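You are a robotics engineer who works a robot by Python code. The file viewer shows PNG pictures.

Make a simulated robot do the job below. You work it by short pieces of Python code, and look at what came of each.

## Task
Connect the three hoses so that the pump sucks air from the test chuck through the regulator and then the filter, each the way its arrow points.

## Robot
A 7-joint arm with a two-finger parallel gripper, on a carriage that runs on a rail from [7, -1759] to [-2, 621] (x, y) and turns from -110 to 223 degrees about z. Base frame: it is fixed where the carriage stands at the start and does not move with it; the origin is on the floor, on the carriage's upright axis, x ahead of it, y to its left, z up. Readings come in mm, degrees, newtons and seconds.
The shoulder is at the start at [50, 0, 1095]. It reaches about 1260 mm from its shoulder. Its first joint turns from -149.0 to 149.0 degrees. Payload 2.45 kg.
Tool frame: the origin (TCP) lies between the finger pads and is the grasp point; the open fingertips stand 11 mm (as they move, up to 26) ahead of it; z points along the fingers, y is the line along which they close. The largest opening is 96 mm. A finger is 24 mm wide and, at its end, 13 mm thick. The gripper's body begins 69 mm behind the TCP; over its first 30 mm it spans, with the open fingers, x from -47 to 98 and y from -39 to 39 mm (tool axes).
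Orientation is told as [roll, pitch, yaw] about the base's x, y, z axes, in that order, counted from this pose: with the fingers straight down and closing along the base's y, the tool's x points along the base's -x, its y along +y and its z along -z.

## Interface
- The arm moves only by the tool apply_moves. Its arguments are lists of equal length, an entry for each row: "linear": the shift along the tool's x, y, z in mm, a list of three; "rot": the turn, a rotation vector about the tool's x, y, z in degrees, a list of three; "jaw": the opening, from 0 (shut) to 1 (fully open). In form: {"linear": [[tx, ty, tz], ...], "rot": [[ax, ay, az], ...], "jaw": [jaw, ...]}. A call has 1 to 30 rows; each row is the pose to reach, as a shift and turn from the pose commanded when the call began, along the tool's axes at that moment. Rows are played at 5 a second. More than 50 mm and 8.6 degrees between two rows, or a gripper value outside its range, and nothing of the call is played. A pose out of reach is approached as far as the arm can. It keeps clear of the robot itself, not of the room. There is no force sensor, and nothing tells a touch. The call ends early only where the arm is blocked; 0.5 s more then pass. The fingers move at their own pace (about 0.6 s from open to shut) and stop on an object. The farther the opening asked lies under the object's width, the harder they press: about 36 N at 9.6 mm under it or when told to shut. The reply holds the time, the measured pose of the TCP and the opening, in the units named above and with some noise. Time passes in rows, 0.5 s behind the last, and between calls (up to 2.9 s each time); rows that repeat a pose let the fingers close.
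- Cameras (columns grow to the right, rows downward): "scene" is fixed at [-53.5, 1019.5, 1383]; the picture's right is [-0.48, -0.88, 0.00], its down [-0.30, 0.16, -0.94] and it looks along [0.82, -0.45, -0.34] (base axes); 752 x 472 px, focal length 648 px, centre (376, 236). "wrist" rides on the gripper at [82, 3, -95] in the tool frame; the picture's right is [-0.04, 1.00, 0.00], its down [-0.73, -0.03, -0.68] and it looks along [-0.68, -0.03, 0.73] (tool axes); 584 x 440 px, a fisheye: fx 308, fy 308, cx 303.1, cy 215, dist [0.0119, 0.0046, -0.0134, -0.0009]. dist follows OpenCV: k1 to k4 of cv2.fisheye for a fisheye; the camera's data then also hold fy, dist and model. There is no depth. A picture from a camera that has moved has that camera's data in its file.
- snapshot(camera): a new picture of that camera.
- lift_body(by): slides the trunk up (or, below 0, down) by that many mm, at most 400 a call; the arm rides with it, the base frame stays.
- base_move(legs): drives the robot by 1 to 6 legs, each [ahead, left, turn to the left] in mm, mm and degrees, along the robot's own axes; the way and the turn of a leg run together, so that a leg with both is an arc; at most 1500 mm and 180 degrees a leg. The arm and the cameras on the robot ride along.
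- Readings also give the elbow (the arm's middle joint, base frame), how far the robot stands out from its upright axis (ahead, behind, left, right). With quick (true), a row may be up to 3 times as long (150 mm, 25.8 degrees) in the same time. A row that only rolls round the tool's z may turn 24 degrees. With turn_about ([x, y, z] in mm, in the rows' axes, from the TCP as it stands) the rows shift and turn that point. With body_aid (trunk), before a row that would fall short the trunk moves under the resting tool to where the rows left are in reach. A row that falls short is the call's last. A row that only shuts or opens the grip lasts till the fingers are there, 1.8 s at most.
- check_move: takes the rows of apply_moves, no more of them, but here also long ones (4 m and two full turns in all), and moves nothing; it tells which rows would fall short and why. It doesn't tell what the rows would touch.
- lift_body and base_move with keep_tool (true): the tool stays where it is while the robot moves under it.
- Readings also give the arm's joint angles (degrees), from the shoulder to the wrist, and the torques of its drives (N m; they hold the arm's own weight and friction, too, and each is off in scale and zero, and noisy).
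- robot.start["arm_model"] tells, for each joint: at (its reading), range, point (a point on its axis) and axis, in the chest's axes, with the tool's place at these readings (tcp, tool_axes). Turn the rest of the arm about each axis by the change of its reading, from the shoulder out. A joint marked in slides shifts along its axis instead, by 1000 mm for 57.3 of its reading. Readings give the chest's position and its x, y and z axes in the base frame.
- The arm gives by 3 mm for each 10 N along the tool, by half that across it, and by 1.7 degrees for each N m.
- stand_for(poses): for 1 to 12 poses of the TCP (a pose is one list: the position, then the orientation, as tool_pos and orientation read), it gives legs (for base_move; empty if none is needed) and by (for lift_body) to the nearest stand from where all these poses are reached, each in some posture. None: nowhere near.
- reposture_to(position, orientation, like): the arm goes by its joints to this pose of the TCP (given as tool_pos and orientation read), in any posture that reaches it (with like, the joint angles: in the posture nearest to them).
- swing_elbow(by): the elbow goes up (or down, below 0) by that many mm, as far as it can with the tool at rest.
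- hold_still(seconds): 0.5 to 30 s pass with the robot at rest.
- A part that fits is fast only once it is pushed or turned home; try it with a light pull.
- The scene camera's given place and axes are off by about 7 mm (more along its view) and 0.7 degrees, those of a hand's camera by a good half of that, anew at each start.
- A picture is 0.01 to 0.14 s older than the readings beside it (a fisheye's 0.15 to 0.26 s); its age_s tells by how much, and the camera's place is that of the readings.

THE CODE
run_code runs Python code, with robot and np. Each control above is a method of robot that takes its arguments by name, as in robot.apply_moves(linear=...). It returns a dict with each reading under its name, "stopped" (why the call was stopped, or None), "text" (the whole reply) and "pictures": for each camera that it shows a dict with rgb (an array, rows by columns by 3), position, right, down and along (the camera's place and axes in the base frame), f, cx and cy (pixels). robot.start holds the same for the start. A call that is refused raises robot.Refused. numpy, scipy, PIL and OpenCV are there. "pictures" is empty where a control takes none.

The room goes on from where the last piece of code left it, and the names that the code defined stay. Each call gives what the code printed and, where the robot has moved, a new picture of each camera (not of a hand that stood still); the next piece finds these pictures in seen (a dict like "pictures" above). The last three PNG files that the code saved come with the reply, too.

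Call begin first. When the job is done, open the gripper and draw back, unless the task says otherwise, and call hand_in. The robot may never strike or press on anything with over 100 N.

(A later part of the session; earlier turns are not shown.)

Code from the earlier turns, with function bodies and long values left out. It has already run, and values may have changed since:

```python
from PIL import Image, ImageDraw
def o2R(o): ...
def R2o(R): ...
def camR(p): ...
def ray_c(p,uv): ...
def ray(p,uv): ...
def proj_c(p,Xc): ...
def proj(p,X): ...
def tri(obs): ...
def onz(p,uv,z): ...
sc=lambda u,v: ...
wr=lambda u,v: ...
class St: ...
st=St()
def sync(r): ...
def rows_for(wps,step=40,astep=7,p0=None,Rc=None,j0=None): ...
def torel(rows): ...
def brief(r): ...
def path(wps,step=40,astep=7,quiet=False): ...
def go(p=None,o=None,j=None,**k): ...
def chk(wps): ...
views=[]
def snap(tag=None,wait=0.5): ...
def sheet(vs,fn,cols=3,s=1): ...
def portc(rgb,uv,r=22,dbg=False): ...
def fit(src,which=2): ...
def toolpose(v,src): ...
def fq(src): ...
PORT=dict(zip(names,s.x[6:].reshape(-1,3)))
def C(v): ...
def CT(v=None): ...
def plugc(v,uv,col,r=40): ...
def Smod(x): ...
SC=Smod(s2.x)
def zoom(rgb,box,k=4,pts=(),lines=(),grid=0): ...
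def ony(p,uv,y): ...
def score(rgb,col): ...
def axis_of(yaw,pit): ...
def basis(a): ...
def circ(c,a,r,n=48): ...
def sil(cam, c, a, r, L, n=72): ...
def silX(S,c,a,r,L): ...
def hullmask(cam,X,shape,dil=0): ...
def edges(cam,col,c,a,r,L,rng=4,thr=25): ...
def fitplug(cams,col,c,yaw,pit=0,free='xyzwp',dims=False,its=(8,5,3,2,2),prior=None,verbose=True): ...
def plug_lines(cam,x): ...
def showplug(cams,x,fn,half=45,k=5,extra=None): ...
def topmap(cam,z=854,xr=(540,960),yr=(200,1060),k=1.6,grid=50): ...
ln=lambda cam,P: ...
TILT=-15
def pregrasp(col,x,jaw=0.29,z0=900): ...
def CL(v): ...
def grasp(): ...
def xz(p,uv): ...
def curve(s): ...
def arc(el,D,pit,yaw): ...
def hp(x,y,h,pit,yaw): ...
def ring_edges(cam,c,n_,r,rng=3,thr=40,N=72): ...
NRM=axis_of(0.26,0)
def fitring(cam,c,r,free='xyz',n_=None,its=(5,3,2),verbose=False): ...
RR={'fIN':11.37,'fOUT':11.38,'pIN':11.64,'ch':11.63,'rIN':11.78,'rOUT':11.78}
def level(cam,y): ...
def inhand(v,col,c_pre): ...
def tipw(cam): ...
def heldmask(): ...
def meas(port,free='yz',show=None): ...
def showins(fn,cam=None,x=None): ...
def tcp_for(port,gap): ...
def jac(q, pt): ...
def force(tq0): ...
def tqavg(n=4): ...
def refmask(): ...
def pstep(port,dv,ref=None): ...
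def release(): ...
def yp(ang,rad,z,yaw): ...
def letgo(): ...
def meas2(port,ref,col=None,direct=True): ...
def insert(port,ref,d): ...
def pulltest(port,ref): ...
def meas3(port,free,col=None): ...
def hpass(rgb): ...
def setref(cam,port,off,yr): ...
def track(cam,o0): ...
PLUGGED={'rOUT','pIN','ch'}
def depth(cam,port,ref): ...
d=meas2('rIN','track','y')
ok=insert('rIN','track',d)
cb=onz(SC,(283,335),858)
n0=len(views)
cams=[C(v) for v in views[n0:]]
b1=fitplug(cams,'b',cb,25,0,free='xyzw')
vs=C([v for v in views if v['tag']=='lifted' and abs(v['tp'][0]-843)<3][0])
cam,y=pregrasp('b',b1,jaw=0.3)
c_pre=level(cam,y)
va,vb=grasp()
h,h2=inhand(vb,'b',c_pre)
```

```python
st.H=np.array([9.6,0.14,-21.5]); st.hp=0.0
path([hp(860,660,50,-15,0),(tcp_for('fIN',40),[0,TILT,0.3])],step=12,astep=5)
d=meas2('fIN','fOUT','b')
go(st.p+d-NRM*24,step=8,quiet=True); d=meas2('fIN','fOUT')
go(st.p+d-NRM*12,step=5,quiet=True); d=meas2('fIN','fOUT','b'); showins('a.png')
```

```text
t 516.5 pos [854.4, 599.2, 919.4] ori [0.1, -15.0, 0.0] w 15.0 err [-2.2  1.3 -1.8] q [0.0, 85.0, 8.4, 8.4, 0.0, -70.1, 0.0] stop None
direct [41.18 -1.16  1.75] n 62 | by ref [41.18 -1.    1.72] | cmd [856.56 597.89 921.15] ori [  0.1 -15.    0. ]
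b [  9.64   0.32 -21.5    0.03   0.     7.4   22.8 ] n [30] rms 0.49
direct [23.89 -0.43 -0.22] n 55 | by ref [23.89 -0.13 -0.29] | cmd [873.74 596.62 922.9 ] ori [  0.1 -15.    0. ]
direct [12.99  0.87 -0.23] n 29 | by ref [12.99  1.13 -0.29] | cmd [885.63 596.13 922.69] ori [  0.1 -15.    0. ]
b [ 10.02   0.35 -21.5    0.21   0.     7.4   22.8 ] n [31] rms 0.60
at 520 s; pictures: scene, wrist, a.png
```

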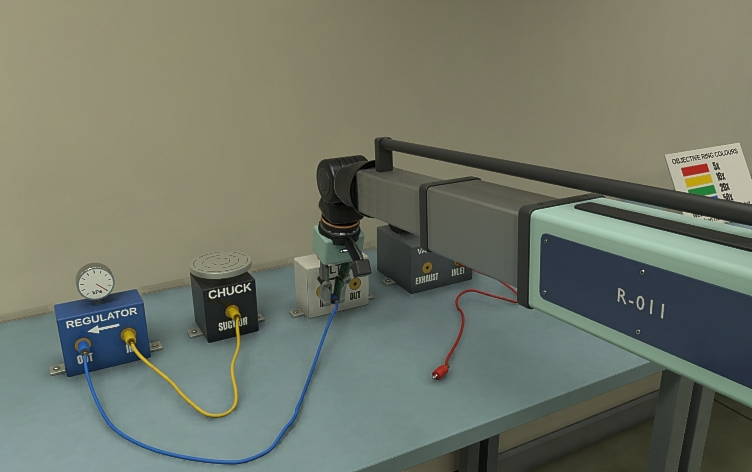

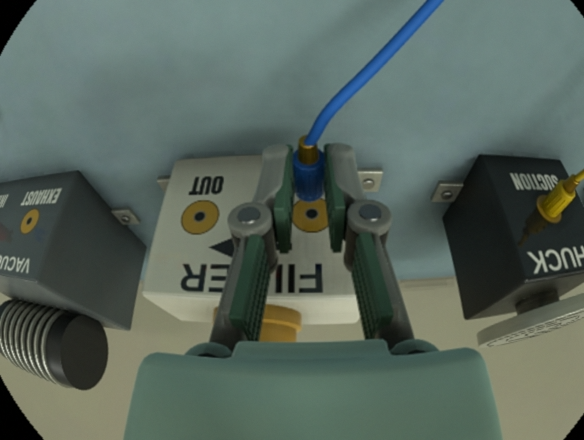

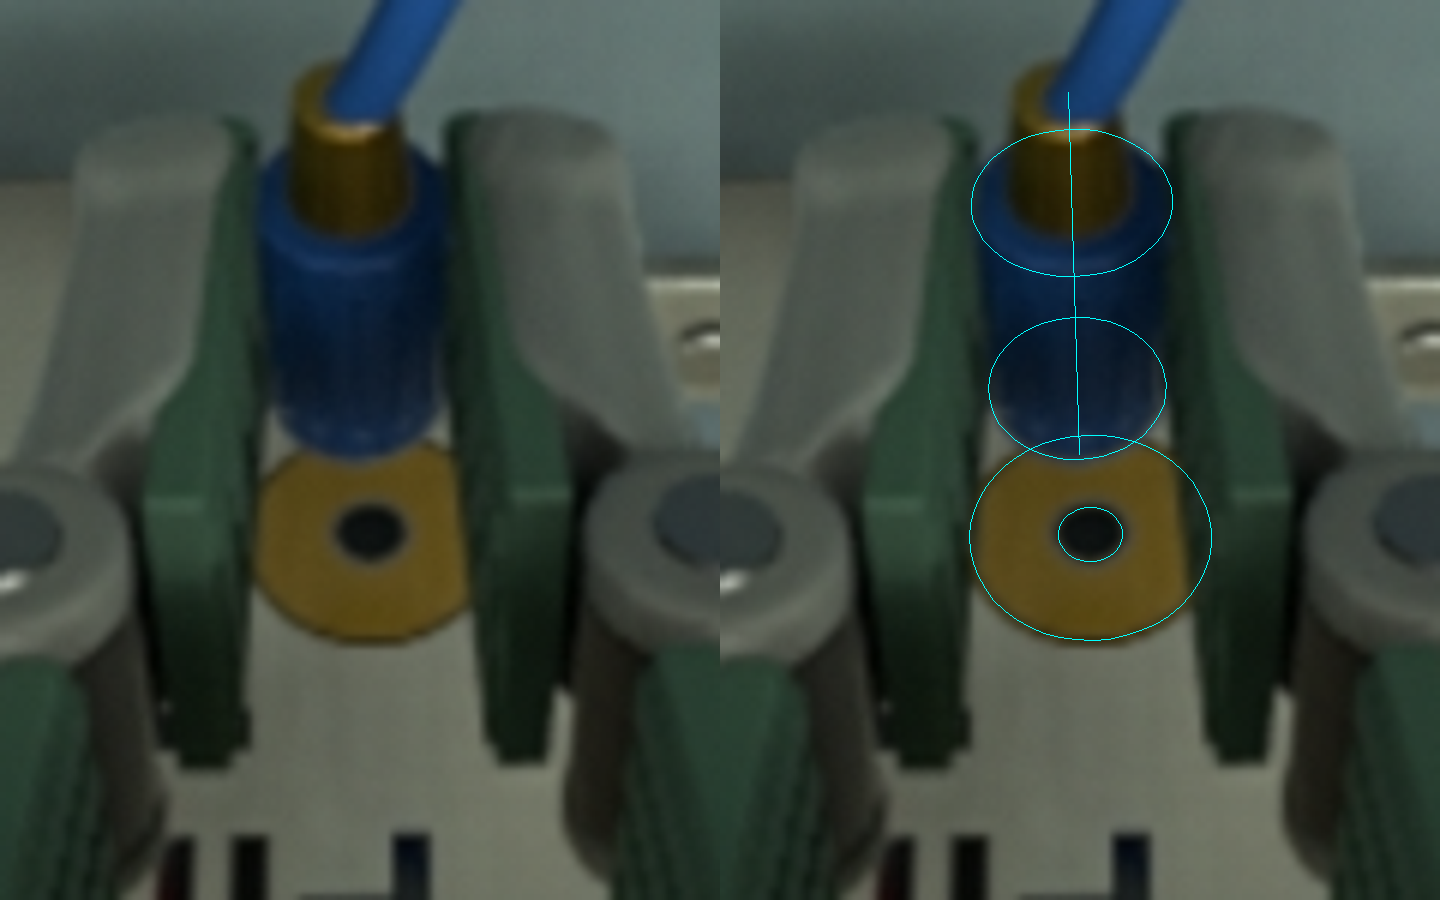

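```python
st.bias=np.array([0,-0.2,0])
ok=insert('fIN','fOUT',d)
if ok: print('depth under pull',pulltest('fIN','fOUT'))
zoom(st.cam['rgb'],(250,125,370,275),6).save('a.png')
```

```text
direct None n 72 | by ref [ 3.45 -0.15  0.11] | cmd [895.12 596.98 922.26] ori [  0.1 -15.    0. ]
cmd [898.07 596.86 922.1 ] read-cmd [-1.47  0.44 -0.2 ] port-tip [0.29 0.52 0.23] F [ 0.36 -0.05 -0.05] w 14.7 pit -15.0
cmd [899.57 596.87 922.1 ] read-cmd [-2.07 -0.67 -1.2 ] port-tip [-0.8   0.05  0.25] F [ 0.35 -0.32  1.08] w 14.7 pit -14.9
cmd [901.07 596.88 922.1 ] read-cmd [-3.07  0.92 -1.4 ] port-tip [-2.09  0.22  0.61] F [ 1.98  0.2  -1.  ] w 14.7 pit -14.9
cmd [902.57 596.89 922.1 ] read-cmd [-2.97 -0.09 -0.9 ] port-tip [-3.06  0.14  0.51] F [3.33 0.17 0.37] w 14.7 pit -14.8
cmd [904.07 596.89 922.1 ] read-cmd [-4.07  0.51 -0.  ] port-tip [-3.65  0.12  0.49] F [4.31 0.1  0.  ] w 14.7 pit -14.7
cmd [905.57 596.9  922.1 ] read-cmd [-4.47  0.2  -1.  ] port-tip [-4.76  0.18  0.53] F [6.11 0.94 0.25] w 14.7 pit -14.6
cmd [907.07 596.91 922.1 ] read-cmd [-4.77  0.59 -1.  ] port-tip [-4.98  0.02  0.35] F [7.83 1.52 0.  ] w 14.7 pit -14.6
cmd [908.57 596.91 922.1 ] read-cmd [-6.17  0.39  0.2 ] port-tip [-5.73  0.12  0.47] F [9.37 0.16 0.63] w 14.7 pit -14.5
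cmd [910.07 596.92 922.1 ] read-cmd [-7.27  0.48  0.2 ] port-tip [-6.03  0.05  0.42] F [10.83  1.85  0.67] w 14.7 pit -14.3
cmd [911.57 596.93 922.1 ] read-cmd [-5.97  0.57 -0.7 ] port-tip [-9.14  0.11  0.59] F [8.99 1.94 1.13] w 14.7 pit -14.4
cmd [913.07 596.93 922.1 ] read-cmd [-5.67  0.37 -1.3 ] port-tip [-10.49   0.09   0.55] F [ 9.27  1.82 -0.03] w 14.7 pit -14.4
cmd [914.57 596.94 922.1 ] read-cmd [-7.07  0.36 -1.3 ] port-tip [-10.49   0.07   0.53] F [11.5   2.06 -1.48] w 14.7 pit -14.4
cmd [916.07 596.95 922.1 ] read-cmd [-8.47  0.25 -1.2 ] port-tip [-10.37  -0.01   0.4 ] F [15.17  0.71 -1.15] w 14.7 pit -14.3
seated 10.36843552822586
cmd [911.83 596.93 922.1 ] read-cmd [-4.33  0.27 -1.4 ] port-tip [-10.47   0.07   0.52] F [ 6.14  1.34 -1.22] w 14.7 pit -14.7
cmd [908.1  596.91 922.1 ] read-cmd [-0.8   0.29 -1.5 ] port-tip [-10.47   0.03   0.5 ] F [-2.    1.66  0.91] w 14.7 pit -15.0
cmd [906.8 596.9 922.1] read-cmd [ 0.4  0.3 -1.6] port-tip [-10.37  -0.01   0.4 ] F [-5.1   1.22 -0.13] w 14.7 pit -15.4
cmd [908.1  596.91 922.1 ] read-cmd [-0.9   0.29 -1.6 ] port-tip [-10.44   0.03   0.46] F [-4.86  0.68 -0.31] w 14.7 pit -15.4
depth under pull 10.370811847851428
at 540 s; pictures: scene, wrist, a.png
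```

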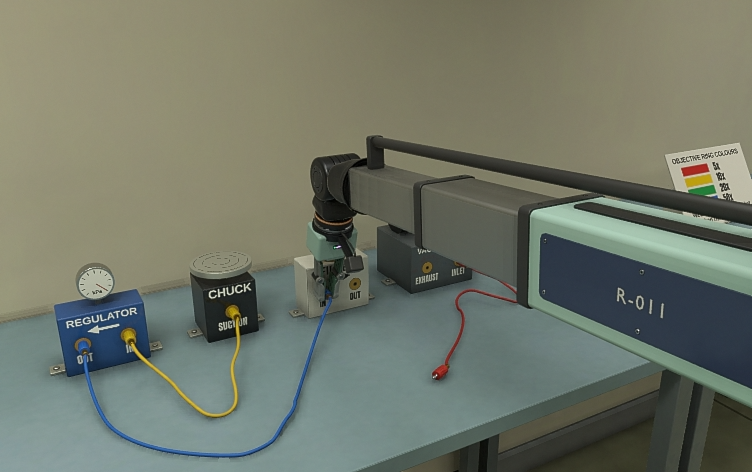

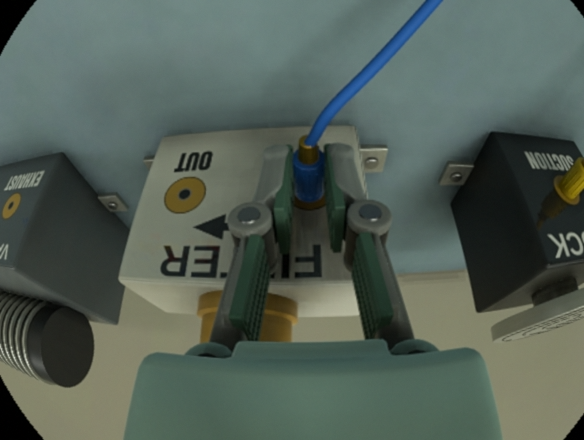

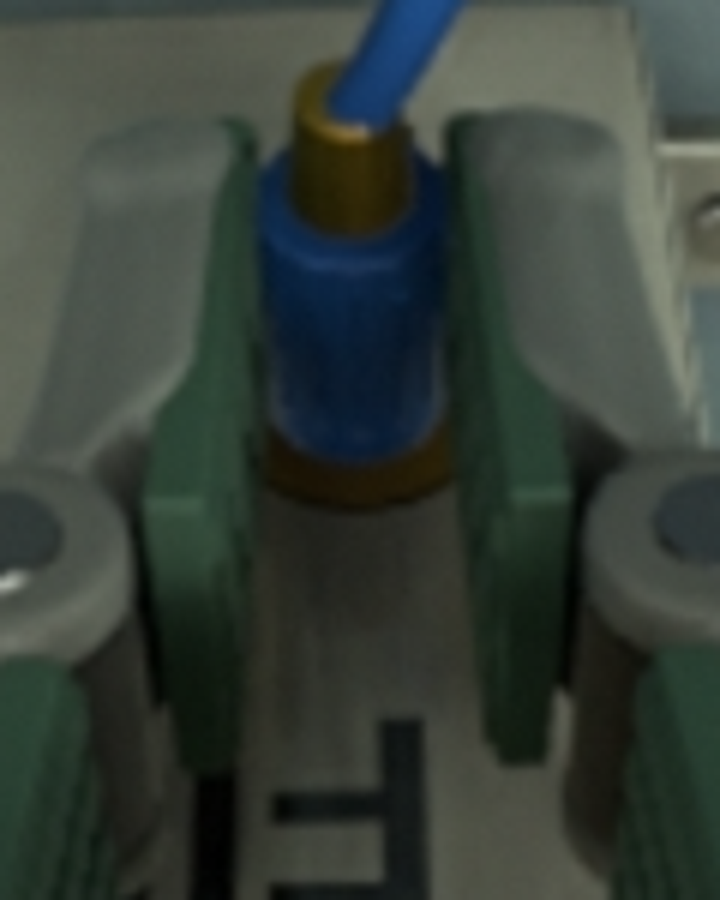

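```python
pstep('fIN',NRM*1.3,'fOUT'); release(); st.bias=np.zeros(3); PLUGGED.add('fIN')
cr=onz(SC,(440,372),858); print(cr)
n0=len(views)
path([([800,570,990],[0,-10,20],0.3),([665,545,935],[0,5,70])],quiet=True); snap('r')
go([655,515,910],[0,TILT,115]); snap('r')
cams=[C(v) for v in views[n0:]]
r2=fitplug(cams,'r',np.r_[cr[:2],857.5],115,0,free='xyw')
FW=10.2
cam,y=pregrasp('r',r2,jaw=0.3); c_pre=level(cam,y); print(c_pre)
va,vb=grasp(); h,h2=inhand(vb,'r',c_pre); showplug([CL(va),CL(vb)],h,'a.png',60,6)
```

```text
cmd [909.4  596.92 922.1 ] read-cmd [-2.1   0.28 -1.5 ] port-tip [-10.44   0.02   0.48] F [-0.59  0.47 -0.16] w 14.7 pit -15.0
t 544.7 pos [882.0, 597.1, 976.6] ori [0.0, -15.1, 0.5] w 34.3 err [-2.4  0.2 -0.5] q [0.1, 89.3, 9.1, 9.1, 0.1, -74.3, -0.6] stop None
[652.52 526.8  858.  ]
t 550.1 pos [651.8, 516.4, 910.6] ori [-0.3, -15.0, 115.1] w 28.5 err [-3.2  1.4  0.6] q [12.1, 83.3, 5.3, 5.3, 12.1, -92.1, -127.6] stop None
r [654.73 525.79 857.5  115.     0.     7.4   22.8 ] n [48, 54] rms 0.69
r [653.89 526.18 857.3  114.96   0.     7.4   22.8 ] n [54] rms 0.25
 corr [0.67 0.29] yaw -0.03638326969287675
r [654.57 525.94 857.3  114.9    0.     7.4   22.8 ] n [54] rms 0.31
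 corr [ 0.54 -0.87] yaw -0.09532489735542526
r [654.45 524.87 857.3  114.94   0.     7.4   22.8 ] n [54] rms 0.32
plug in tool [-3.68  0.53 22.61]
t 555.0 pos [657.8, 516.8, 878.0] ori [-0.3, -15.0, 115.0] w 28.5 err [-2.5  0.8 -1.2] q [11.8, 80.6, 5.6, 5.6, 12.1, -89.5, -127.8] stop None
[0.38, 20.04, -6.62, -5.91, 0.24, 0.04, -0.12]
[  9.41   0.53 -20.89]
t 556.8 pos [657.3, 516.7, 878.4] ori [-0.3, -15.0, 115.0] w 15.0 err [-3.   0.7 -0.8] q [11.9, 80.6, 5.6, 5.6, 12.1, -89.5, -127.9] stop None
t 558.7 pos [658.5, 516.8, 902.9] ori [-0.3, -15.0, 115.0] w 15.0 err [-1.8  0.8 -1.3] q [11.8, 82.8, 5.5, 5.5, 12.1, -91.6, -127.3] stop None
r [  9.79   0.18 -20.89  -0.12   0.     7.4   22.8 ] n [54] rms 0.53
r [ 10.16   0.19 -20.89  -0.1   -2.77   7.4   22.8 ] n [54] rms 0.50
at 559 s; pictures: scene, wrist, a.png
```

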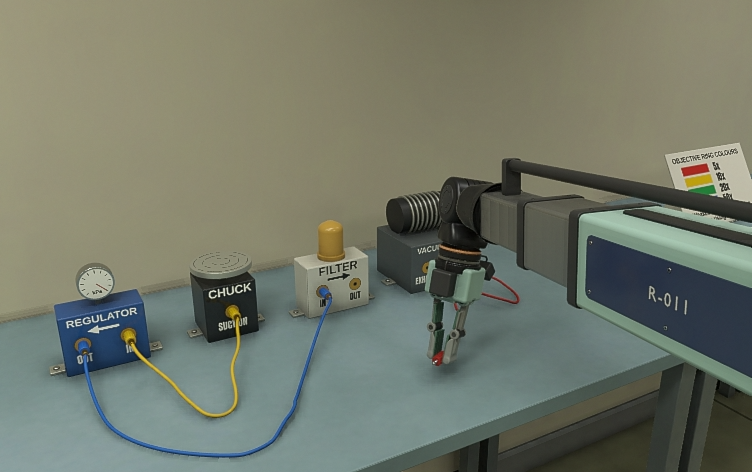

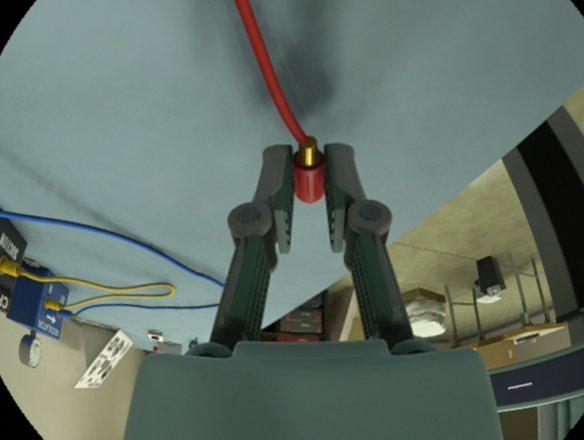

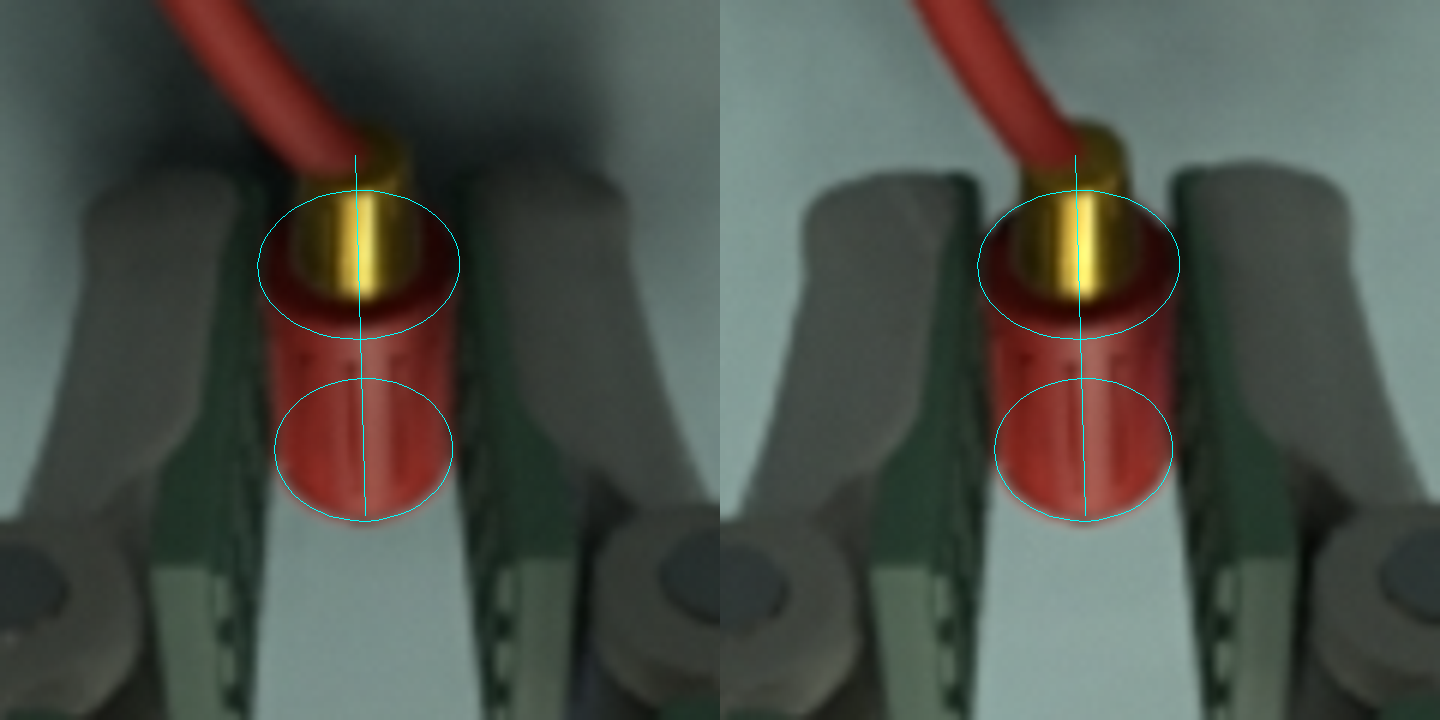

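```python
st.H=np.array([10.1,0.16,-21.1]); st.hp=0.0
W=[hp(610,540,150,-15,110),hp(620,500,300,-15,80),hp(680,520,230,-15,45),hp(770,535,130,-15,10),(tcp_for('fOUT',45),[0,TILT,0.3])]
chk(W); path(W,step=12,astep=5)
d=meas3('fOUT','xyz','r'); setref(st.cam,'fOUT',st.ring[:3]-PORT['fOUT'],(-26,92))
go(st.p+d-NRM*24,step=8,quiet=True); d=meas2('fOUT','track'); print(st.trk)
go(st.p+d-NRM*12,step=5,quiet=True); d=meas2('fOUT','track','r'); print(st.trk); showins('a.png')
```

```text
every row is in reach
t 571.2 pos [848.2, 530.5, 919.2] ori [0.0, -14.9, 0.5] w 15.0 err [-2.9 -1.3 -1.7] q [5.1, 85.0, 8.3, 8.3, 1.5, -70.2, -5.9] stop None
direct [48.14 -1.39  1.57] n 61 off [ 0.75 -1.37  0.52] | cmd [851.07 531.82 920.94] ori [  0.  -14.9   0.5] w 15.0
r [  9.74   0.18 -21.1    0.23   0.     7.4   22.8 ] n [54] rms 0.59
ref points 950
direct [23.52 -0.01 -0.64] n 53 | by ref [23.52 -0.01 -0.75] | cmd [875.2  530.32 922.51] ori [  0.  -14.9   0.5]
0.12164914
direct [11.18 -0.37  0.75] n 33 | by ref [11.18 -0.37  0.64] | cmd [886.72 530.25 921.86] ori [  0.  -14.9   0.5]
r [  9.72   0.16 -21.1    0.22   0.     7.4   22.8 ] n [54] rms 0.54
0.14553332
at 575 s; pictures: scene, wrist, a.png
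```

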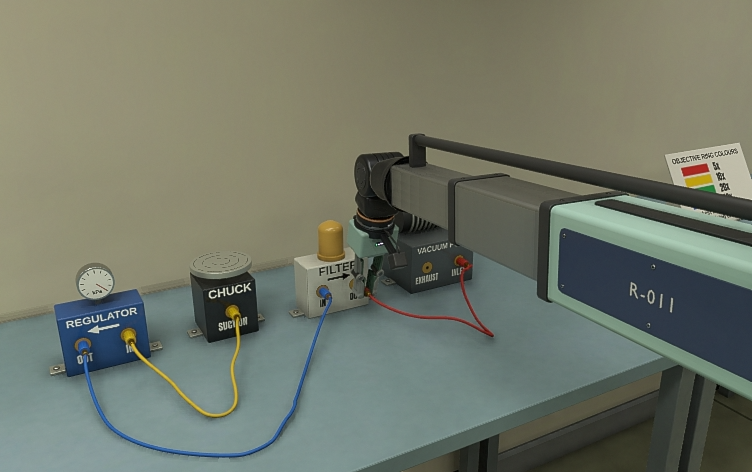

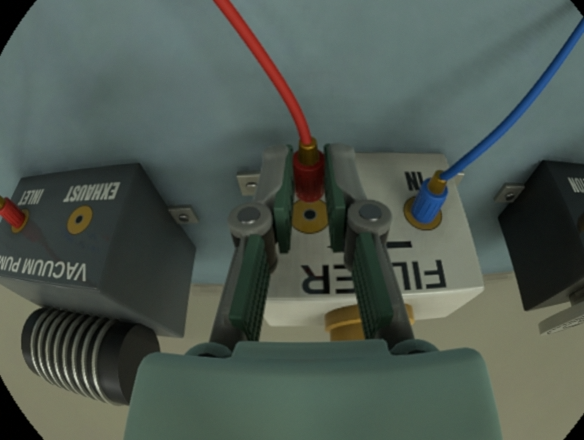

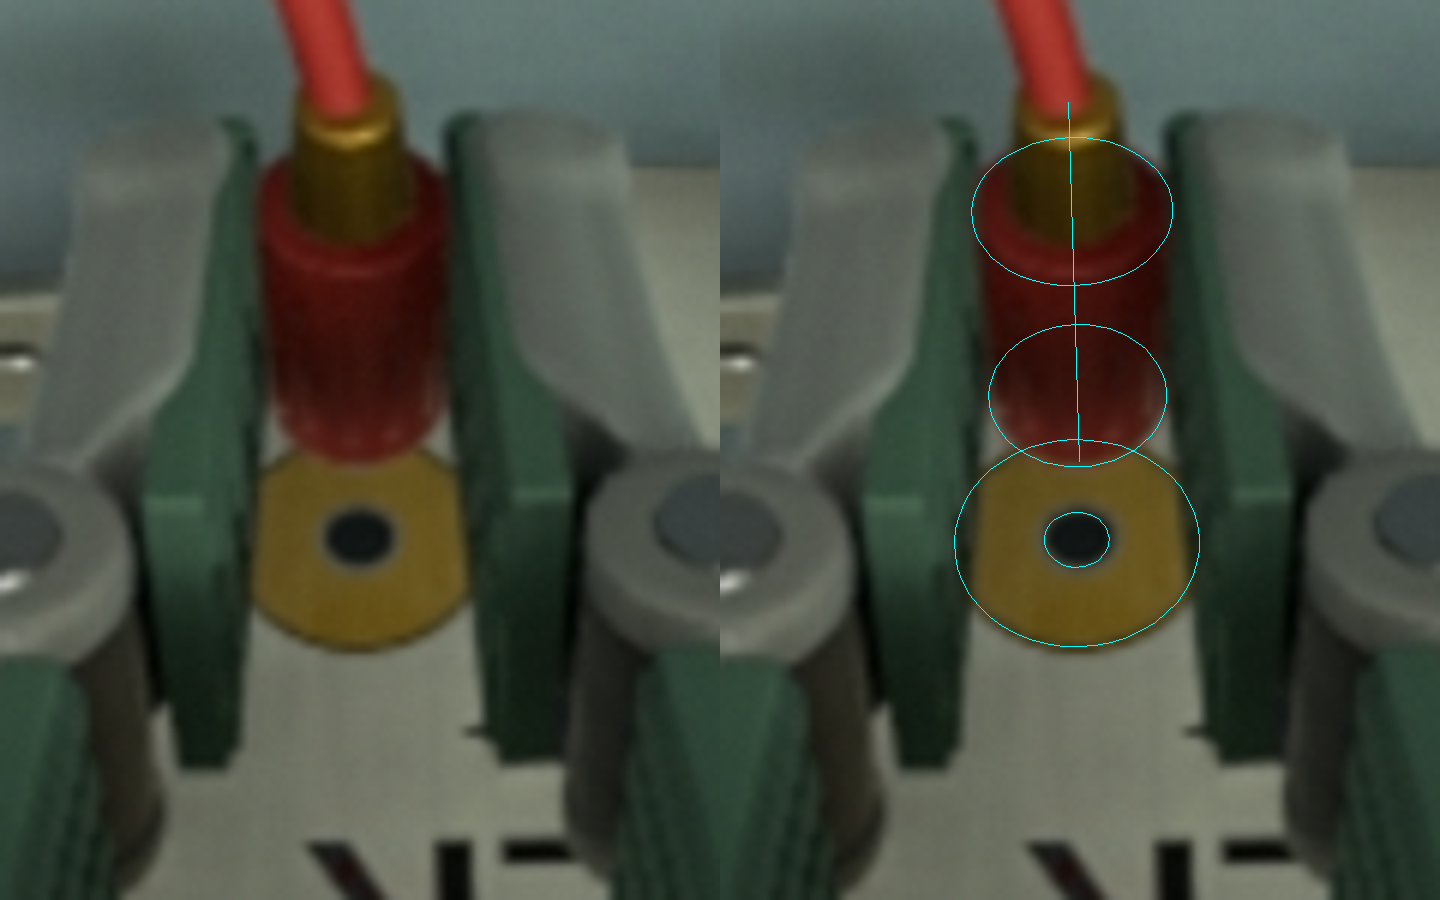

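```python
zoom(seen['scene']['rgb'],(350,240,530,360),8).save('a.png')
```

```text
at 575 s; pictures: a.png
```

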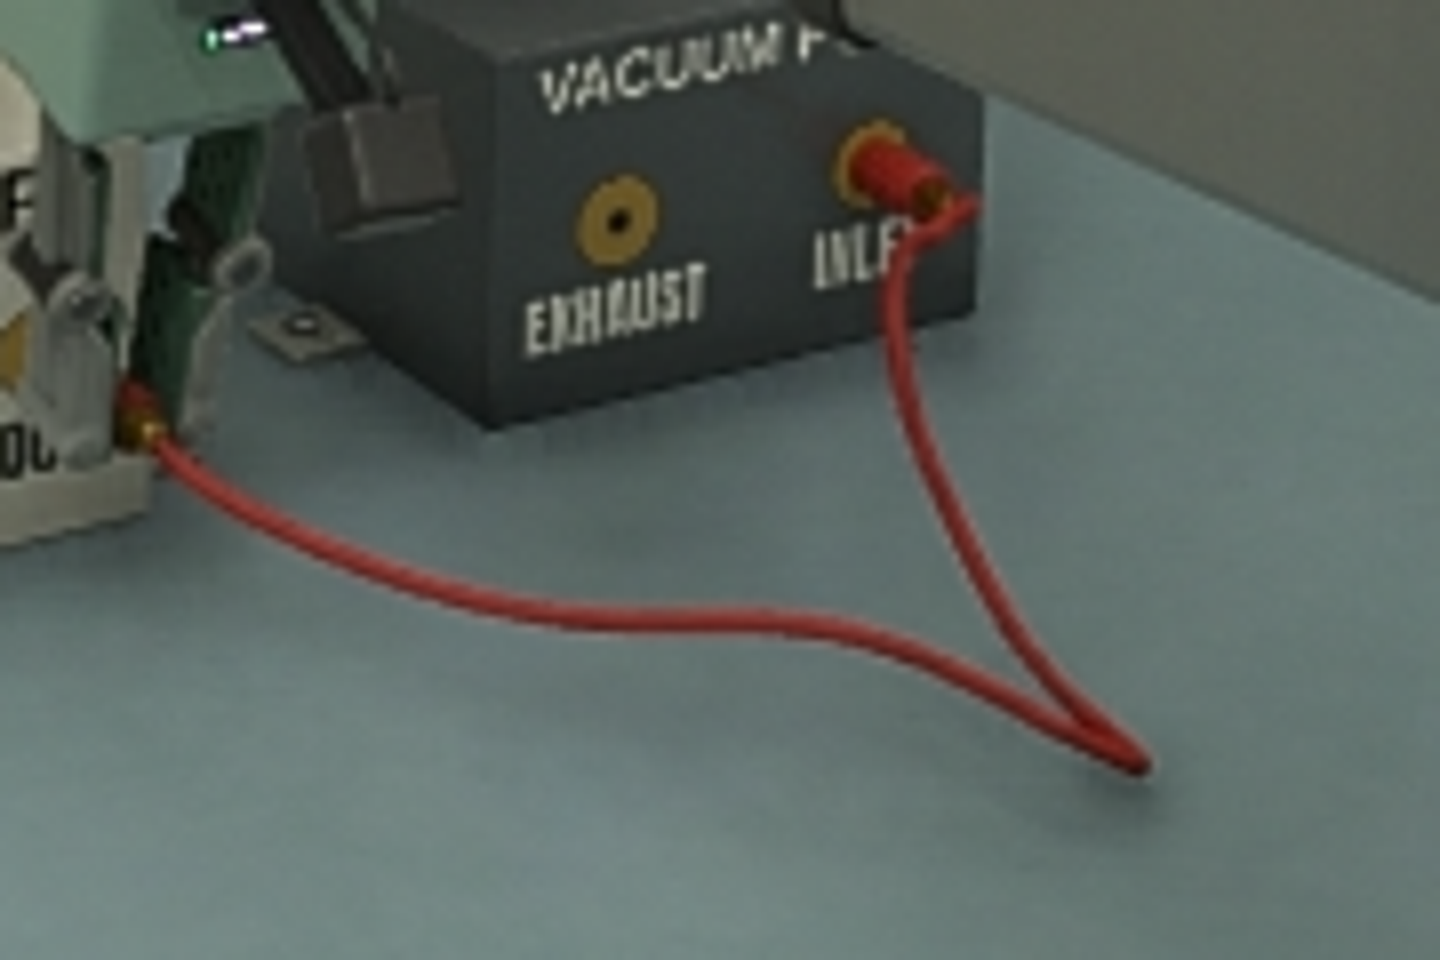

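```python
st.H=np.array([9.9,0.16,-21.1])
ok=insert('fOUT','track',d)
if ok: print('depth under pull',pulltest('fOUT','track'))
zoom(st.cam['rgb'],(250,125,370,275),6).save('a.png')
```

```text
direct None n 33 | by ref [ 5.31  0.15 -0.5 ] | cmd [894.4  529.87 922.41] ori [  0.  -14.9   0.5]
cmd [899.21 529.99 921.77] read-cmd [-4.31  0.81 -0.37] port-tip [0.68 0.25 0.56] F [ 0.08  0.07 -0.86] w 15.0 pit -14.9
cmd [900.71 530.   921.77] read-cmd [-2.81  1.1  -0.47] port-tip [-1.11 -0.    0.19] F [ 0.58 -0.52 -1.  ] w 15.0 pit -14.9
cmd [902.21 530.   921.77] read-cmd [-3.41  1.1  -1.57] port-tip [-2.27  0.08  0.11] F [ 2.86 -0.66 -1.22] w 15.0 pit -14.7
cmd [903.71 530.01 921.77] read-cmd [-4.01 -0.01 -1.07] port-tip [-2.53  0.35 -0.12] F [ 4.01 -0.17 -0.45] w 15.0 pit -14.7
cmd [905.21 530.02 921.77] read-cmd [-3.41  1.08 -1.27] port-tip [-3.15  0.56 -0.34] F [ 5.54 -1.55 -1.18] w 15.0 pit -14.6
cmd [906.71 530.02 921.77] read-cmd [-4.51  1.08 -1.27] port-tip [-4.46  0.05  0.04] F [ 6.98 -1.22 -0.6 ] w 15.0 pit -14.5
cmd [908.21 530.03 921.77] read-cmd [-5.71  1.67 -1.77] port-tip [-4.3   0.47 -0.24] F [ 8.73 -1.06 -2.01] w 15.0 pit -14.5
cmd [909.71 530.04 921.77] read-cmd [-6.81  1.66 -1.67] port-tip [-5.03  0.18  0.02] F [ 9.5  -0.83  0.35] w 15.0 pit -14.3
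cmd [911.21 530.04 921.77] read-cmd [-9.01  2.06 -1.07] port-tip [-5.51  0.32 -0.17] F [11.91 -0.07 -0.41] w 15.0 pit -14.2
cmd [912.71 530.05 921.77] read-cmd [-6.61  1.35 -0.27] port-tip [-8.61  0.24 -0.11] F [ 9.08 -0.5  -1.32] w 15.0 pit -14.5
cmd [914.21 530.06 921.77] read-cmd [-8.31  0.94 -1.07] port-tip [-9.83  0.14 -0.03] F [10.22 -1.35  0.64] w 15.0 pit -14.3
cmd [915.71 530.06 921.77] read-cmd [-9.81  0.94 -1.07] port-tip [-9.8   0.16 -0.05] F [12.19 -1.45 -1.05] w 15.0 pit -14.3
cmd [917.21 530.07 921.77] read-cmd [-11.31   0.93  -0.97] port-tip [-9.67  0.23 -0.08] F [14.95 -0.44 -1.93] w 15.0 pit -14.1
cmd [918.71 530.08 921.77] read-cmd [-12.61   0.92  -0.87] port-tip [-9.79  0.27 -0.19] F [19.69 -0.69 -1.95] w 15.0 pit -13.9
seated 9.78960578197723
cmd [912.41 530.05 921.77] read-cmd [-6.61  0.95 -1.17] port-tip [-9.67  0.22 -0.08] F [ 5.86 -0.5  -0.27] w 15.0 pit -14.5
cmd [906.6  530.02 921.77] read-cmd [-1.1   0.98 -1.47] port-tip [-9.44  0.24 -0.19] F [-4.46 -2.12 -0.44] w 15.0 pit -15.1
cmd [905.3  530.02 921.77] read-cmd [ 0.1   0.98 -1.57] port-tip [-9.63  0.05  0.03] F [-8.76 -0.24 -0.23] w 15.0 pit -15.4
cmd [906.6  530.02 921.77] read-cmd [-1.2   0.98 -1.57] port-tip [-9.5   0.11 -0.02] F [-7.05 -1.05  0.07] w 15.0 pit -15.3
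depth under pull 9.625994024582042
at 596 s; pictures: scene, wrist, a.png
```

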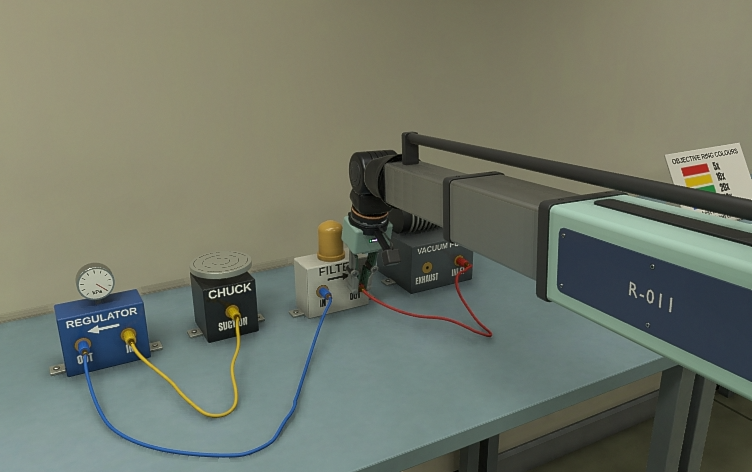

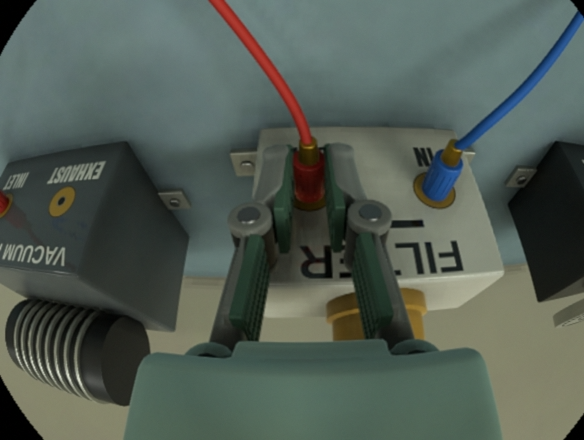

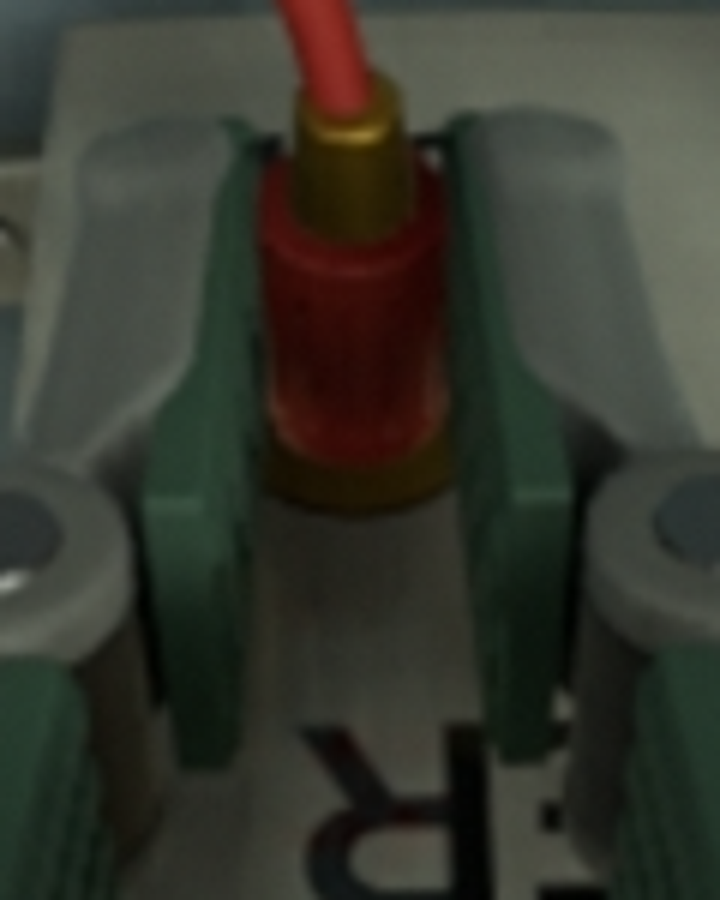

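```python
pstep('fOUT',NRM*7,'track'); pstep('fOUT',-NRM*3.5,'track')
release()
go([840,520,1010],[0,-5,0],1.0,quiet=True)
ims=[]
for P,o,ks in [([860,340,985],[0,-5,-55],[('pIN','r')]),([860,510,985],[0,-5,55],[('fOUT','r'),('fIN','b')]),([860,730,985],[0,-5,55],[('ch','y')]),([860,910,985],[0,-5,55],[('rIN','y'),('rOUT','b')])]:
    go(P,o,quiet=True); cam=C(snap('final'))
    for k,col in ks:
        c=PORT[k]+[0,-1,0]; x=fitplug([cam],col,c-NRM*12,0,0,free='xy',verbose=False); print(k,'sleeve centre from face %.1f'%(PORT[k][0]-x[0]))
        u,w_=proj(cam,c-NRM*10)[0].astype(int); ims.append(zoom(cam['rgb'],(u-50,w_-50,u+50,w_+50),5))
im=Image.new('RGB',(1500,1000))
for i,m in enumerate(ims): im.paste(m,((i%3)*500,(i//3)*500))
im.save('a.png')
path([([760,700,1080],[0,0,0]),([700,430,1050],[0,5,0])]); v=snap('red'); Image.fromarray(v['rgb']).resize((1168,880),Image.LANCZOS).save('b.png')
```

```text
cmd [913.6  530.05 921.77] read-cmd [-7.8   0.85 -1.07] port-tip [-9.85  0.1  -0.05] F [ 8.61 -2.11 -0.8 ] w 15.0 pit -14.4
cmd [910.1  530.04 921.77] read-cmd [-4.4   0.96 -1.27] port-tip [-9.69  0.1   0.01] F [ 2.37 -1.85  0.41] w 15.0 pit -14.7
t 601.7 pos [883.1, 530.7, 976.0] ori [-0.2, -15.0, 0.2] w 34.4 err [-2.   0.7 -0.8] q [5.0, 89.3, 9.2, 9.2, 1.3, -74.3, -5.3] stop None
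pIN sleeve centre from face 10.9
fOUT sleeve centre from face 10.3
fIN sleeve centre from face 10.2
ch sleeve centre from face 5.8
rIN sleeve centre from face 6.0
rOUT sleeve centre from face 10.0
t 617.6 pos [697.1, 429.1, 1048.7] ori [0.1, 4.9, 0.0] w 95.9 err [-2.9 -0.9 -1.3] q [14.2, 95.8, 6.6, 6.6, -1.1, -100.5, -14.3] stop None
at 618 s; pictures: scene, wrist, a.png, b.png
```

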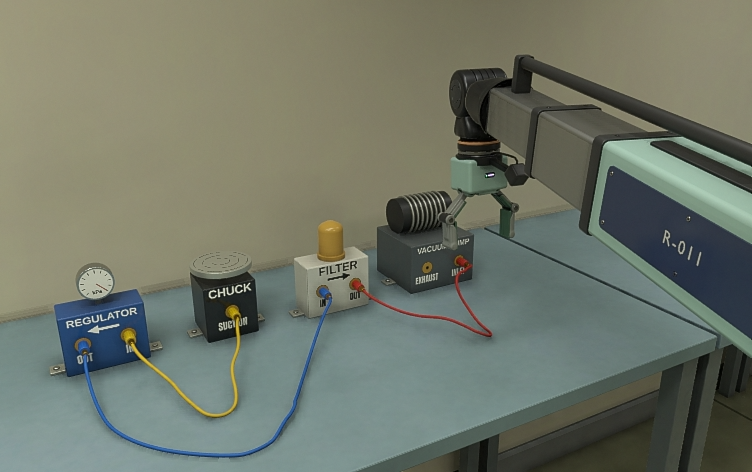

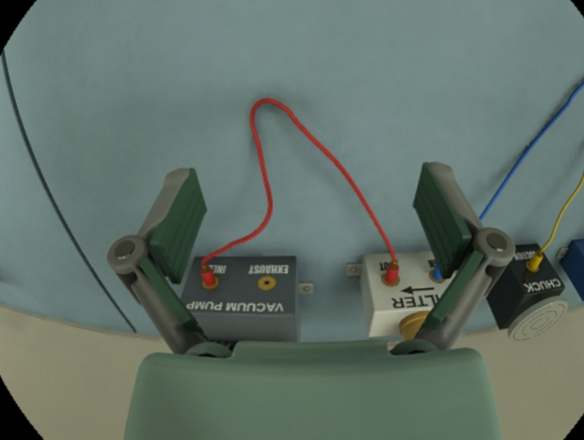

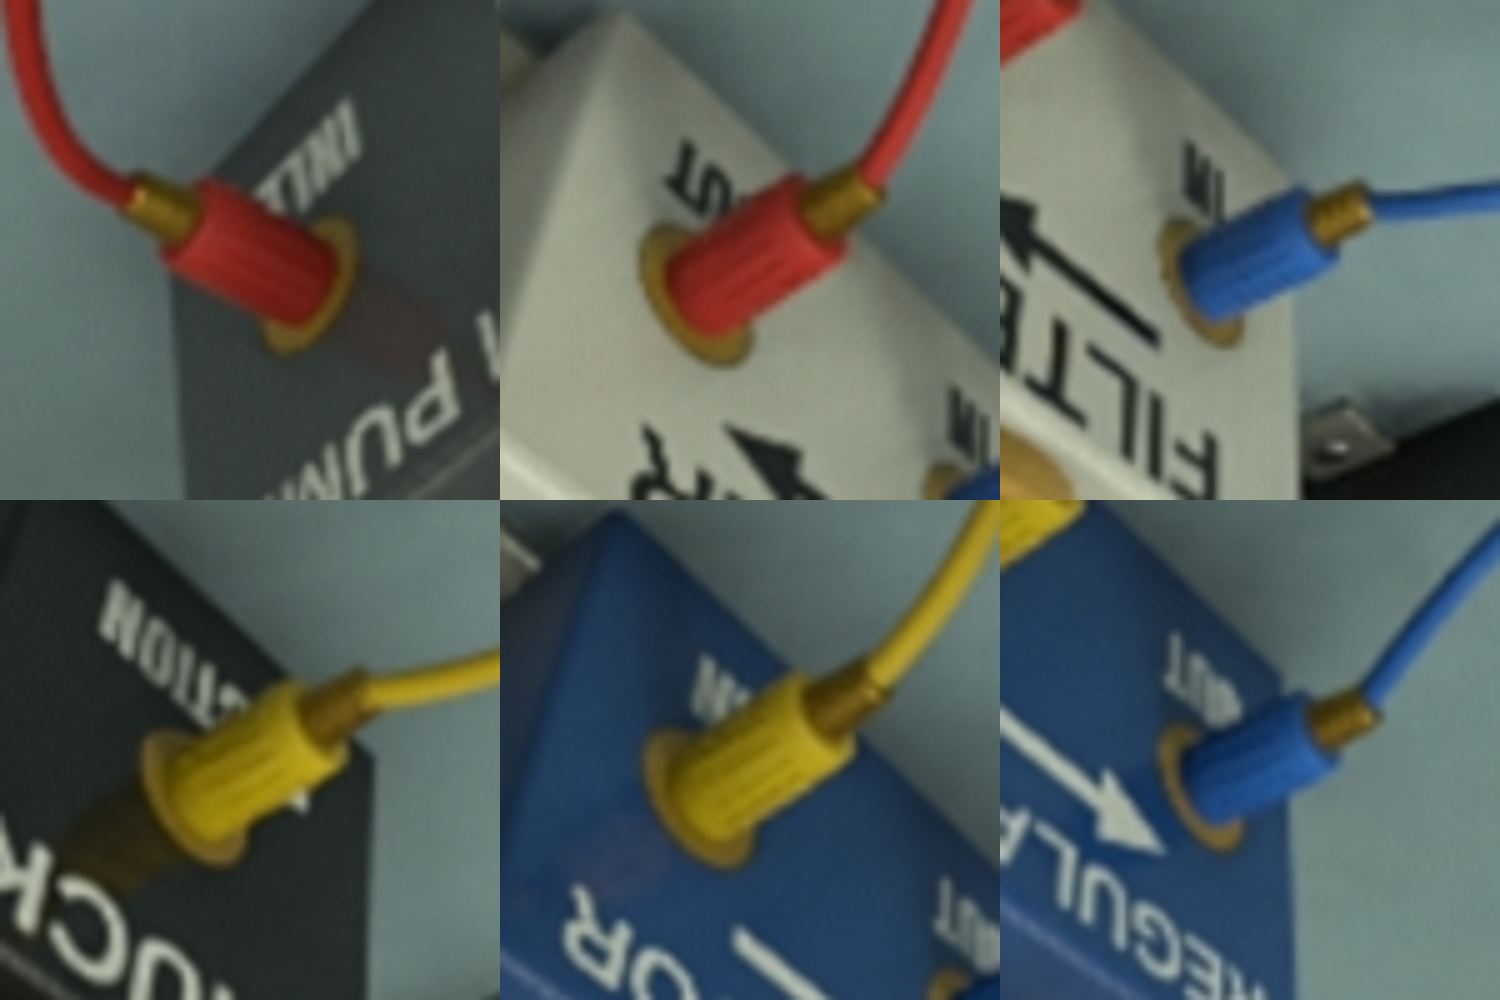

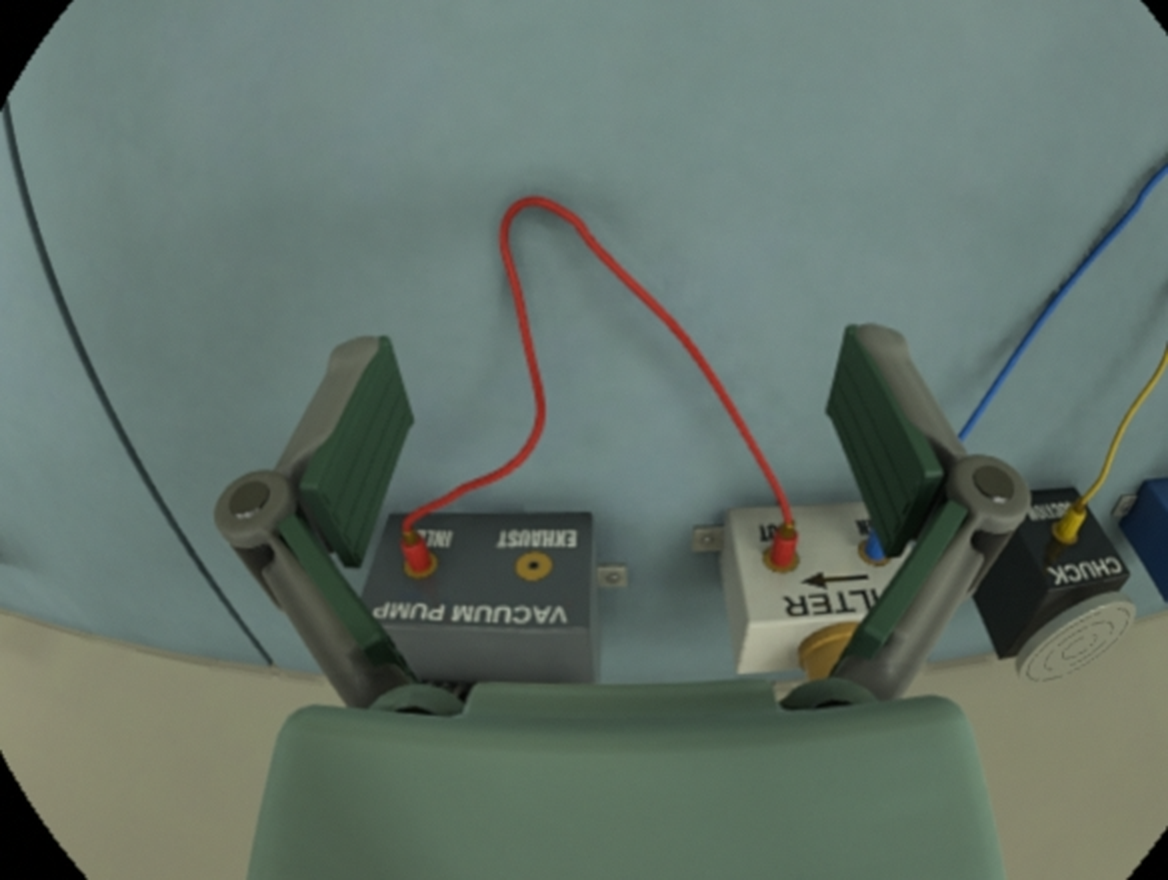

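```python
path([([640,700,1200],[0,-10,0],1.0)]); r=robot.hold_still(seconds=5); brief(r)
s1=robot.snapshot(camera='scene')['pictures']['scene']; zoom(s1['rgb'],(30,180,540,472),3).save('a.png')
```

```text
t 620.3 pos [636.8, 699.8, 1199.6] ori [0.0, -9.8, -0.2] w 95.9 err [-3.2 -0.2 -0.4] q [-10.5, 111.2, 4.1, 4.1, -1.9, -101.6, 10.2] stop None
t 625.3 pos [636.7, 700.3, 1199.5] ori [0.3, -10.0, -0.3] w 95.9 err [-3.3  0.3 -0.5] q [-10.4, 111.2, 4.0, 4.0, -1.7, -101.4, 10.2] stop None
at 625 s; pictures: scene, wrist, a.png
```

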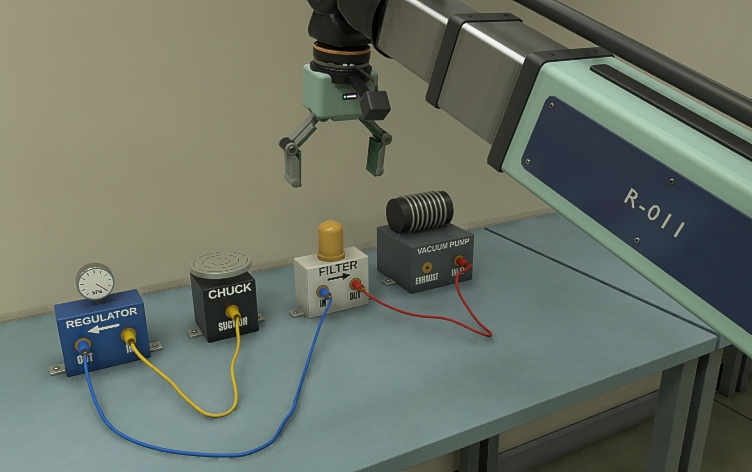

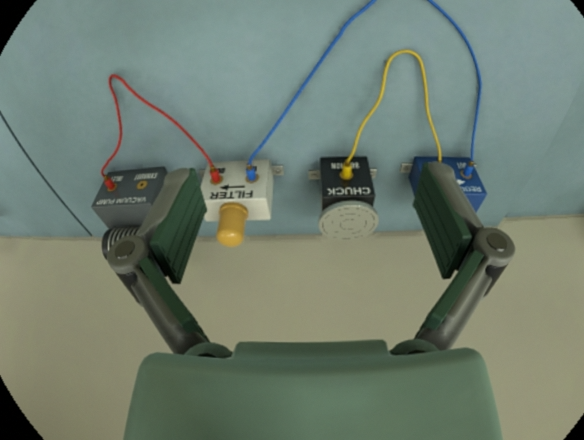

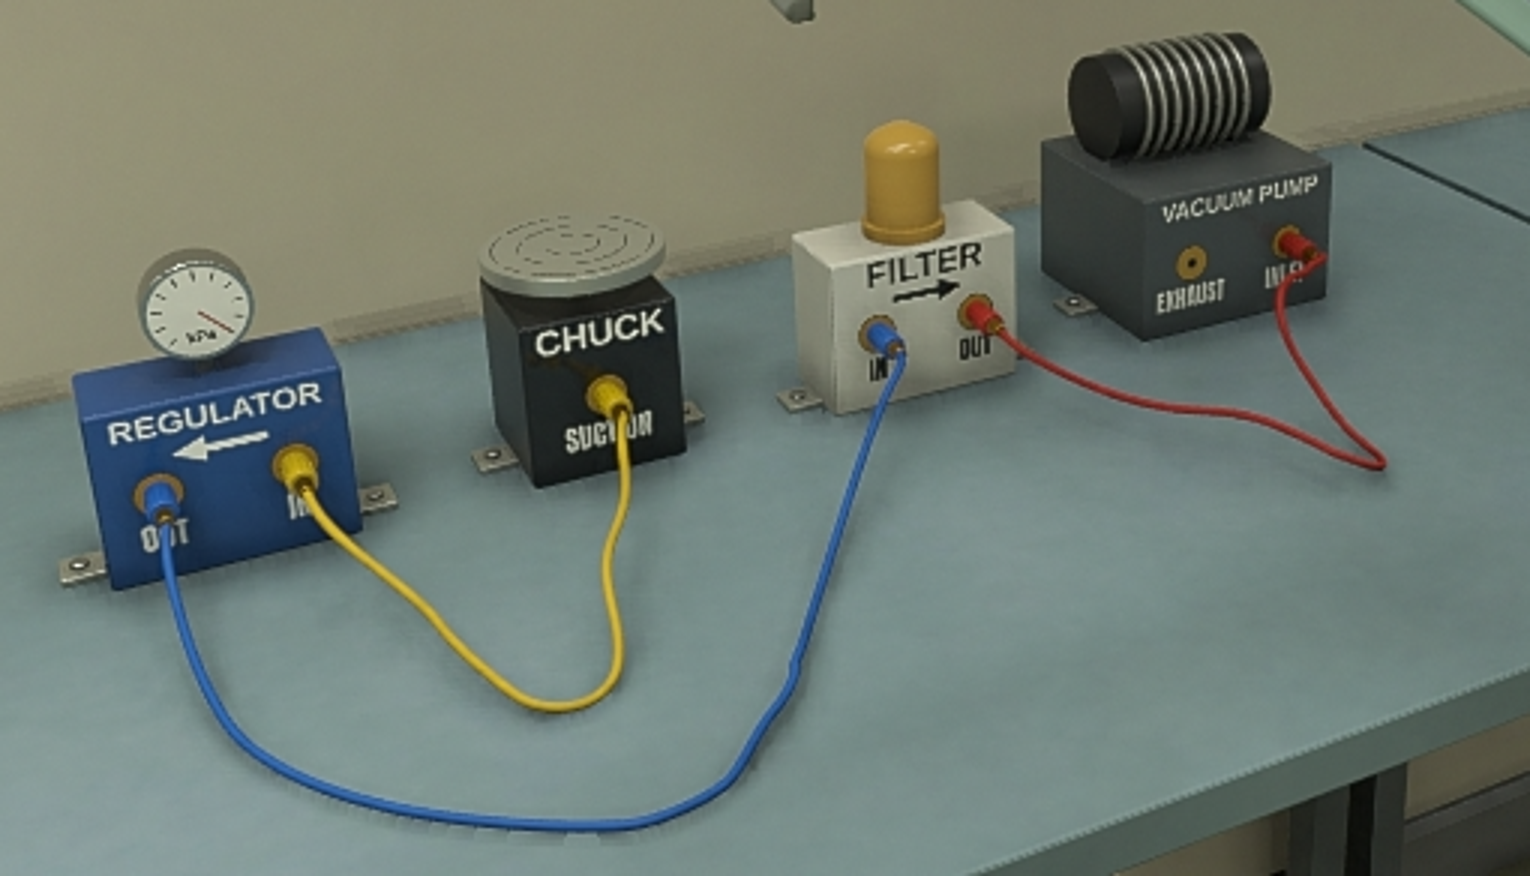

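Request:
hand_in()

```text
Handed in.
```

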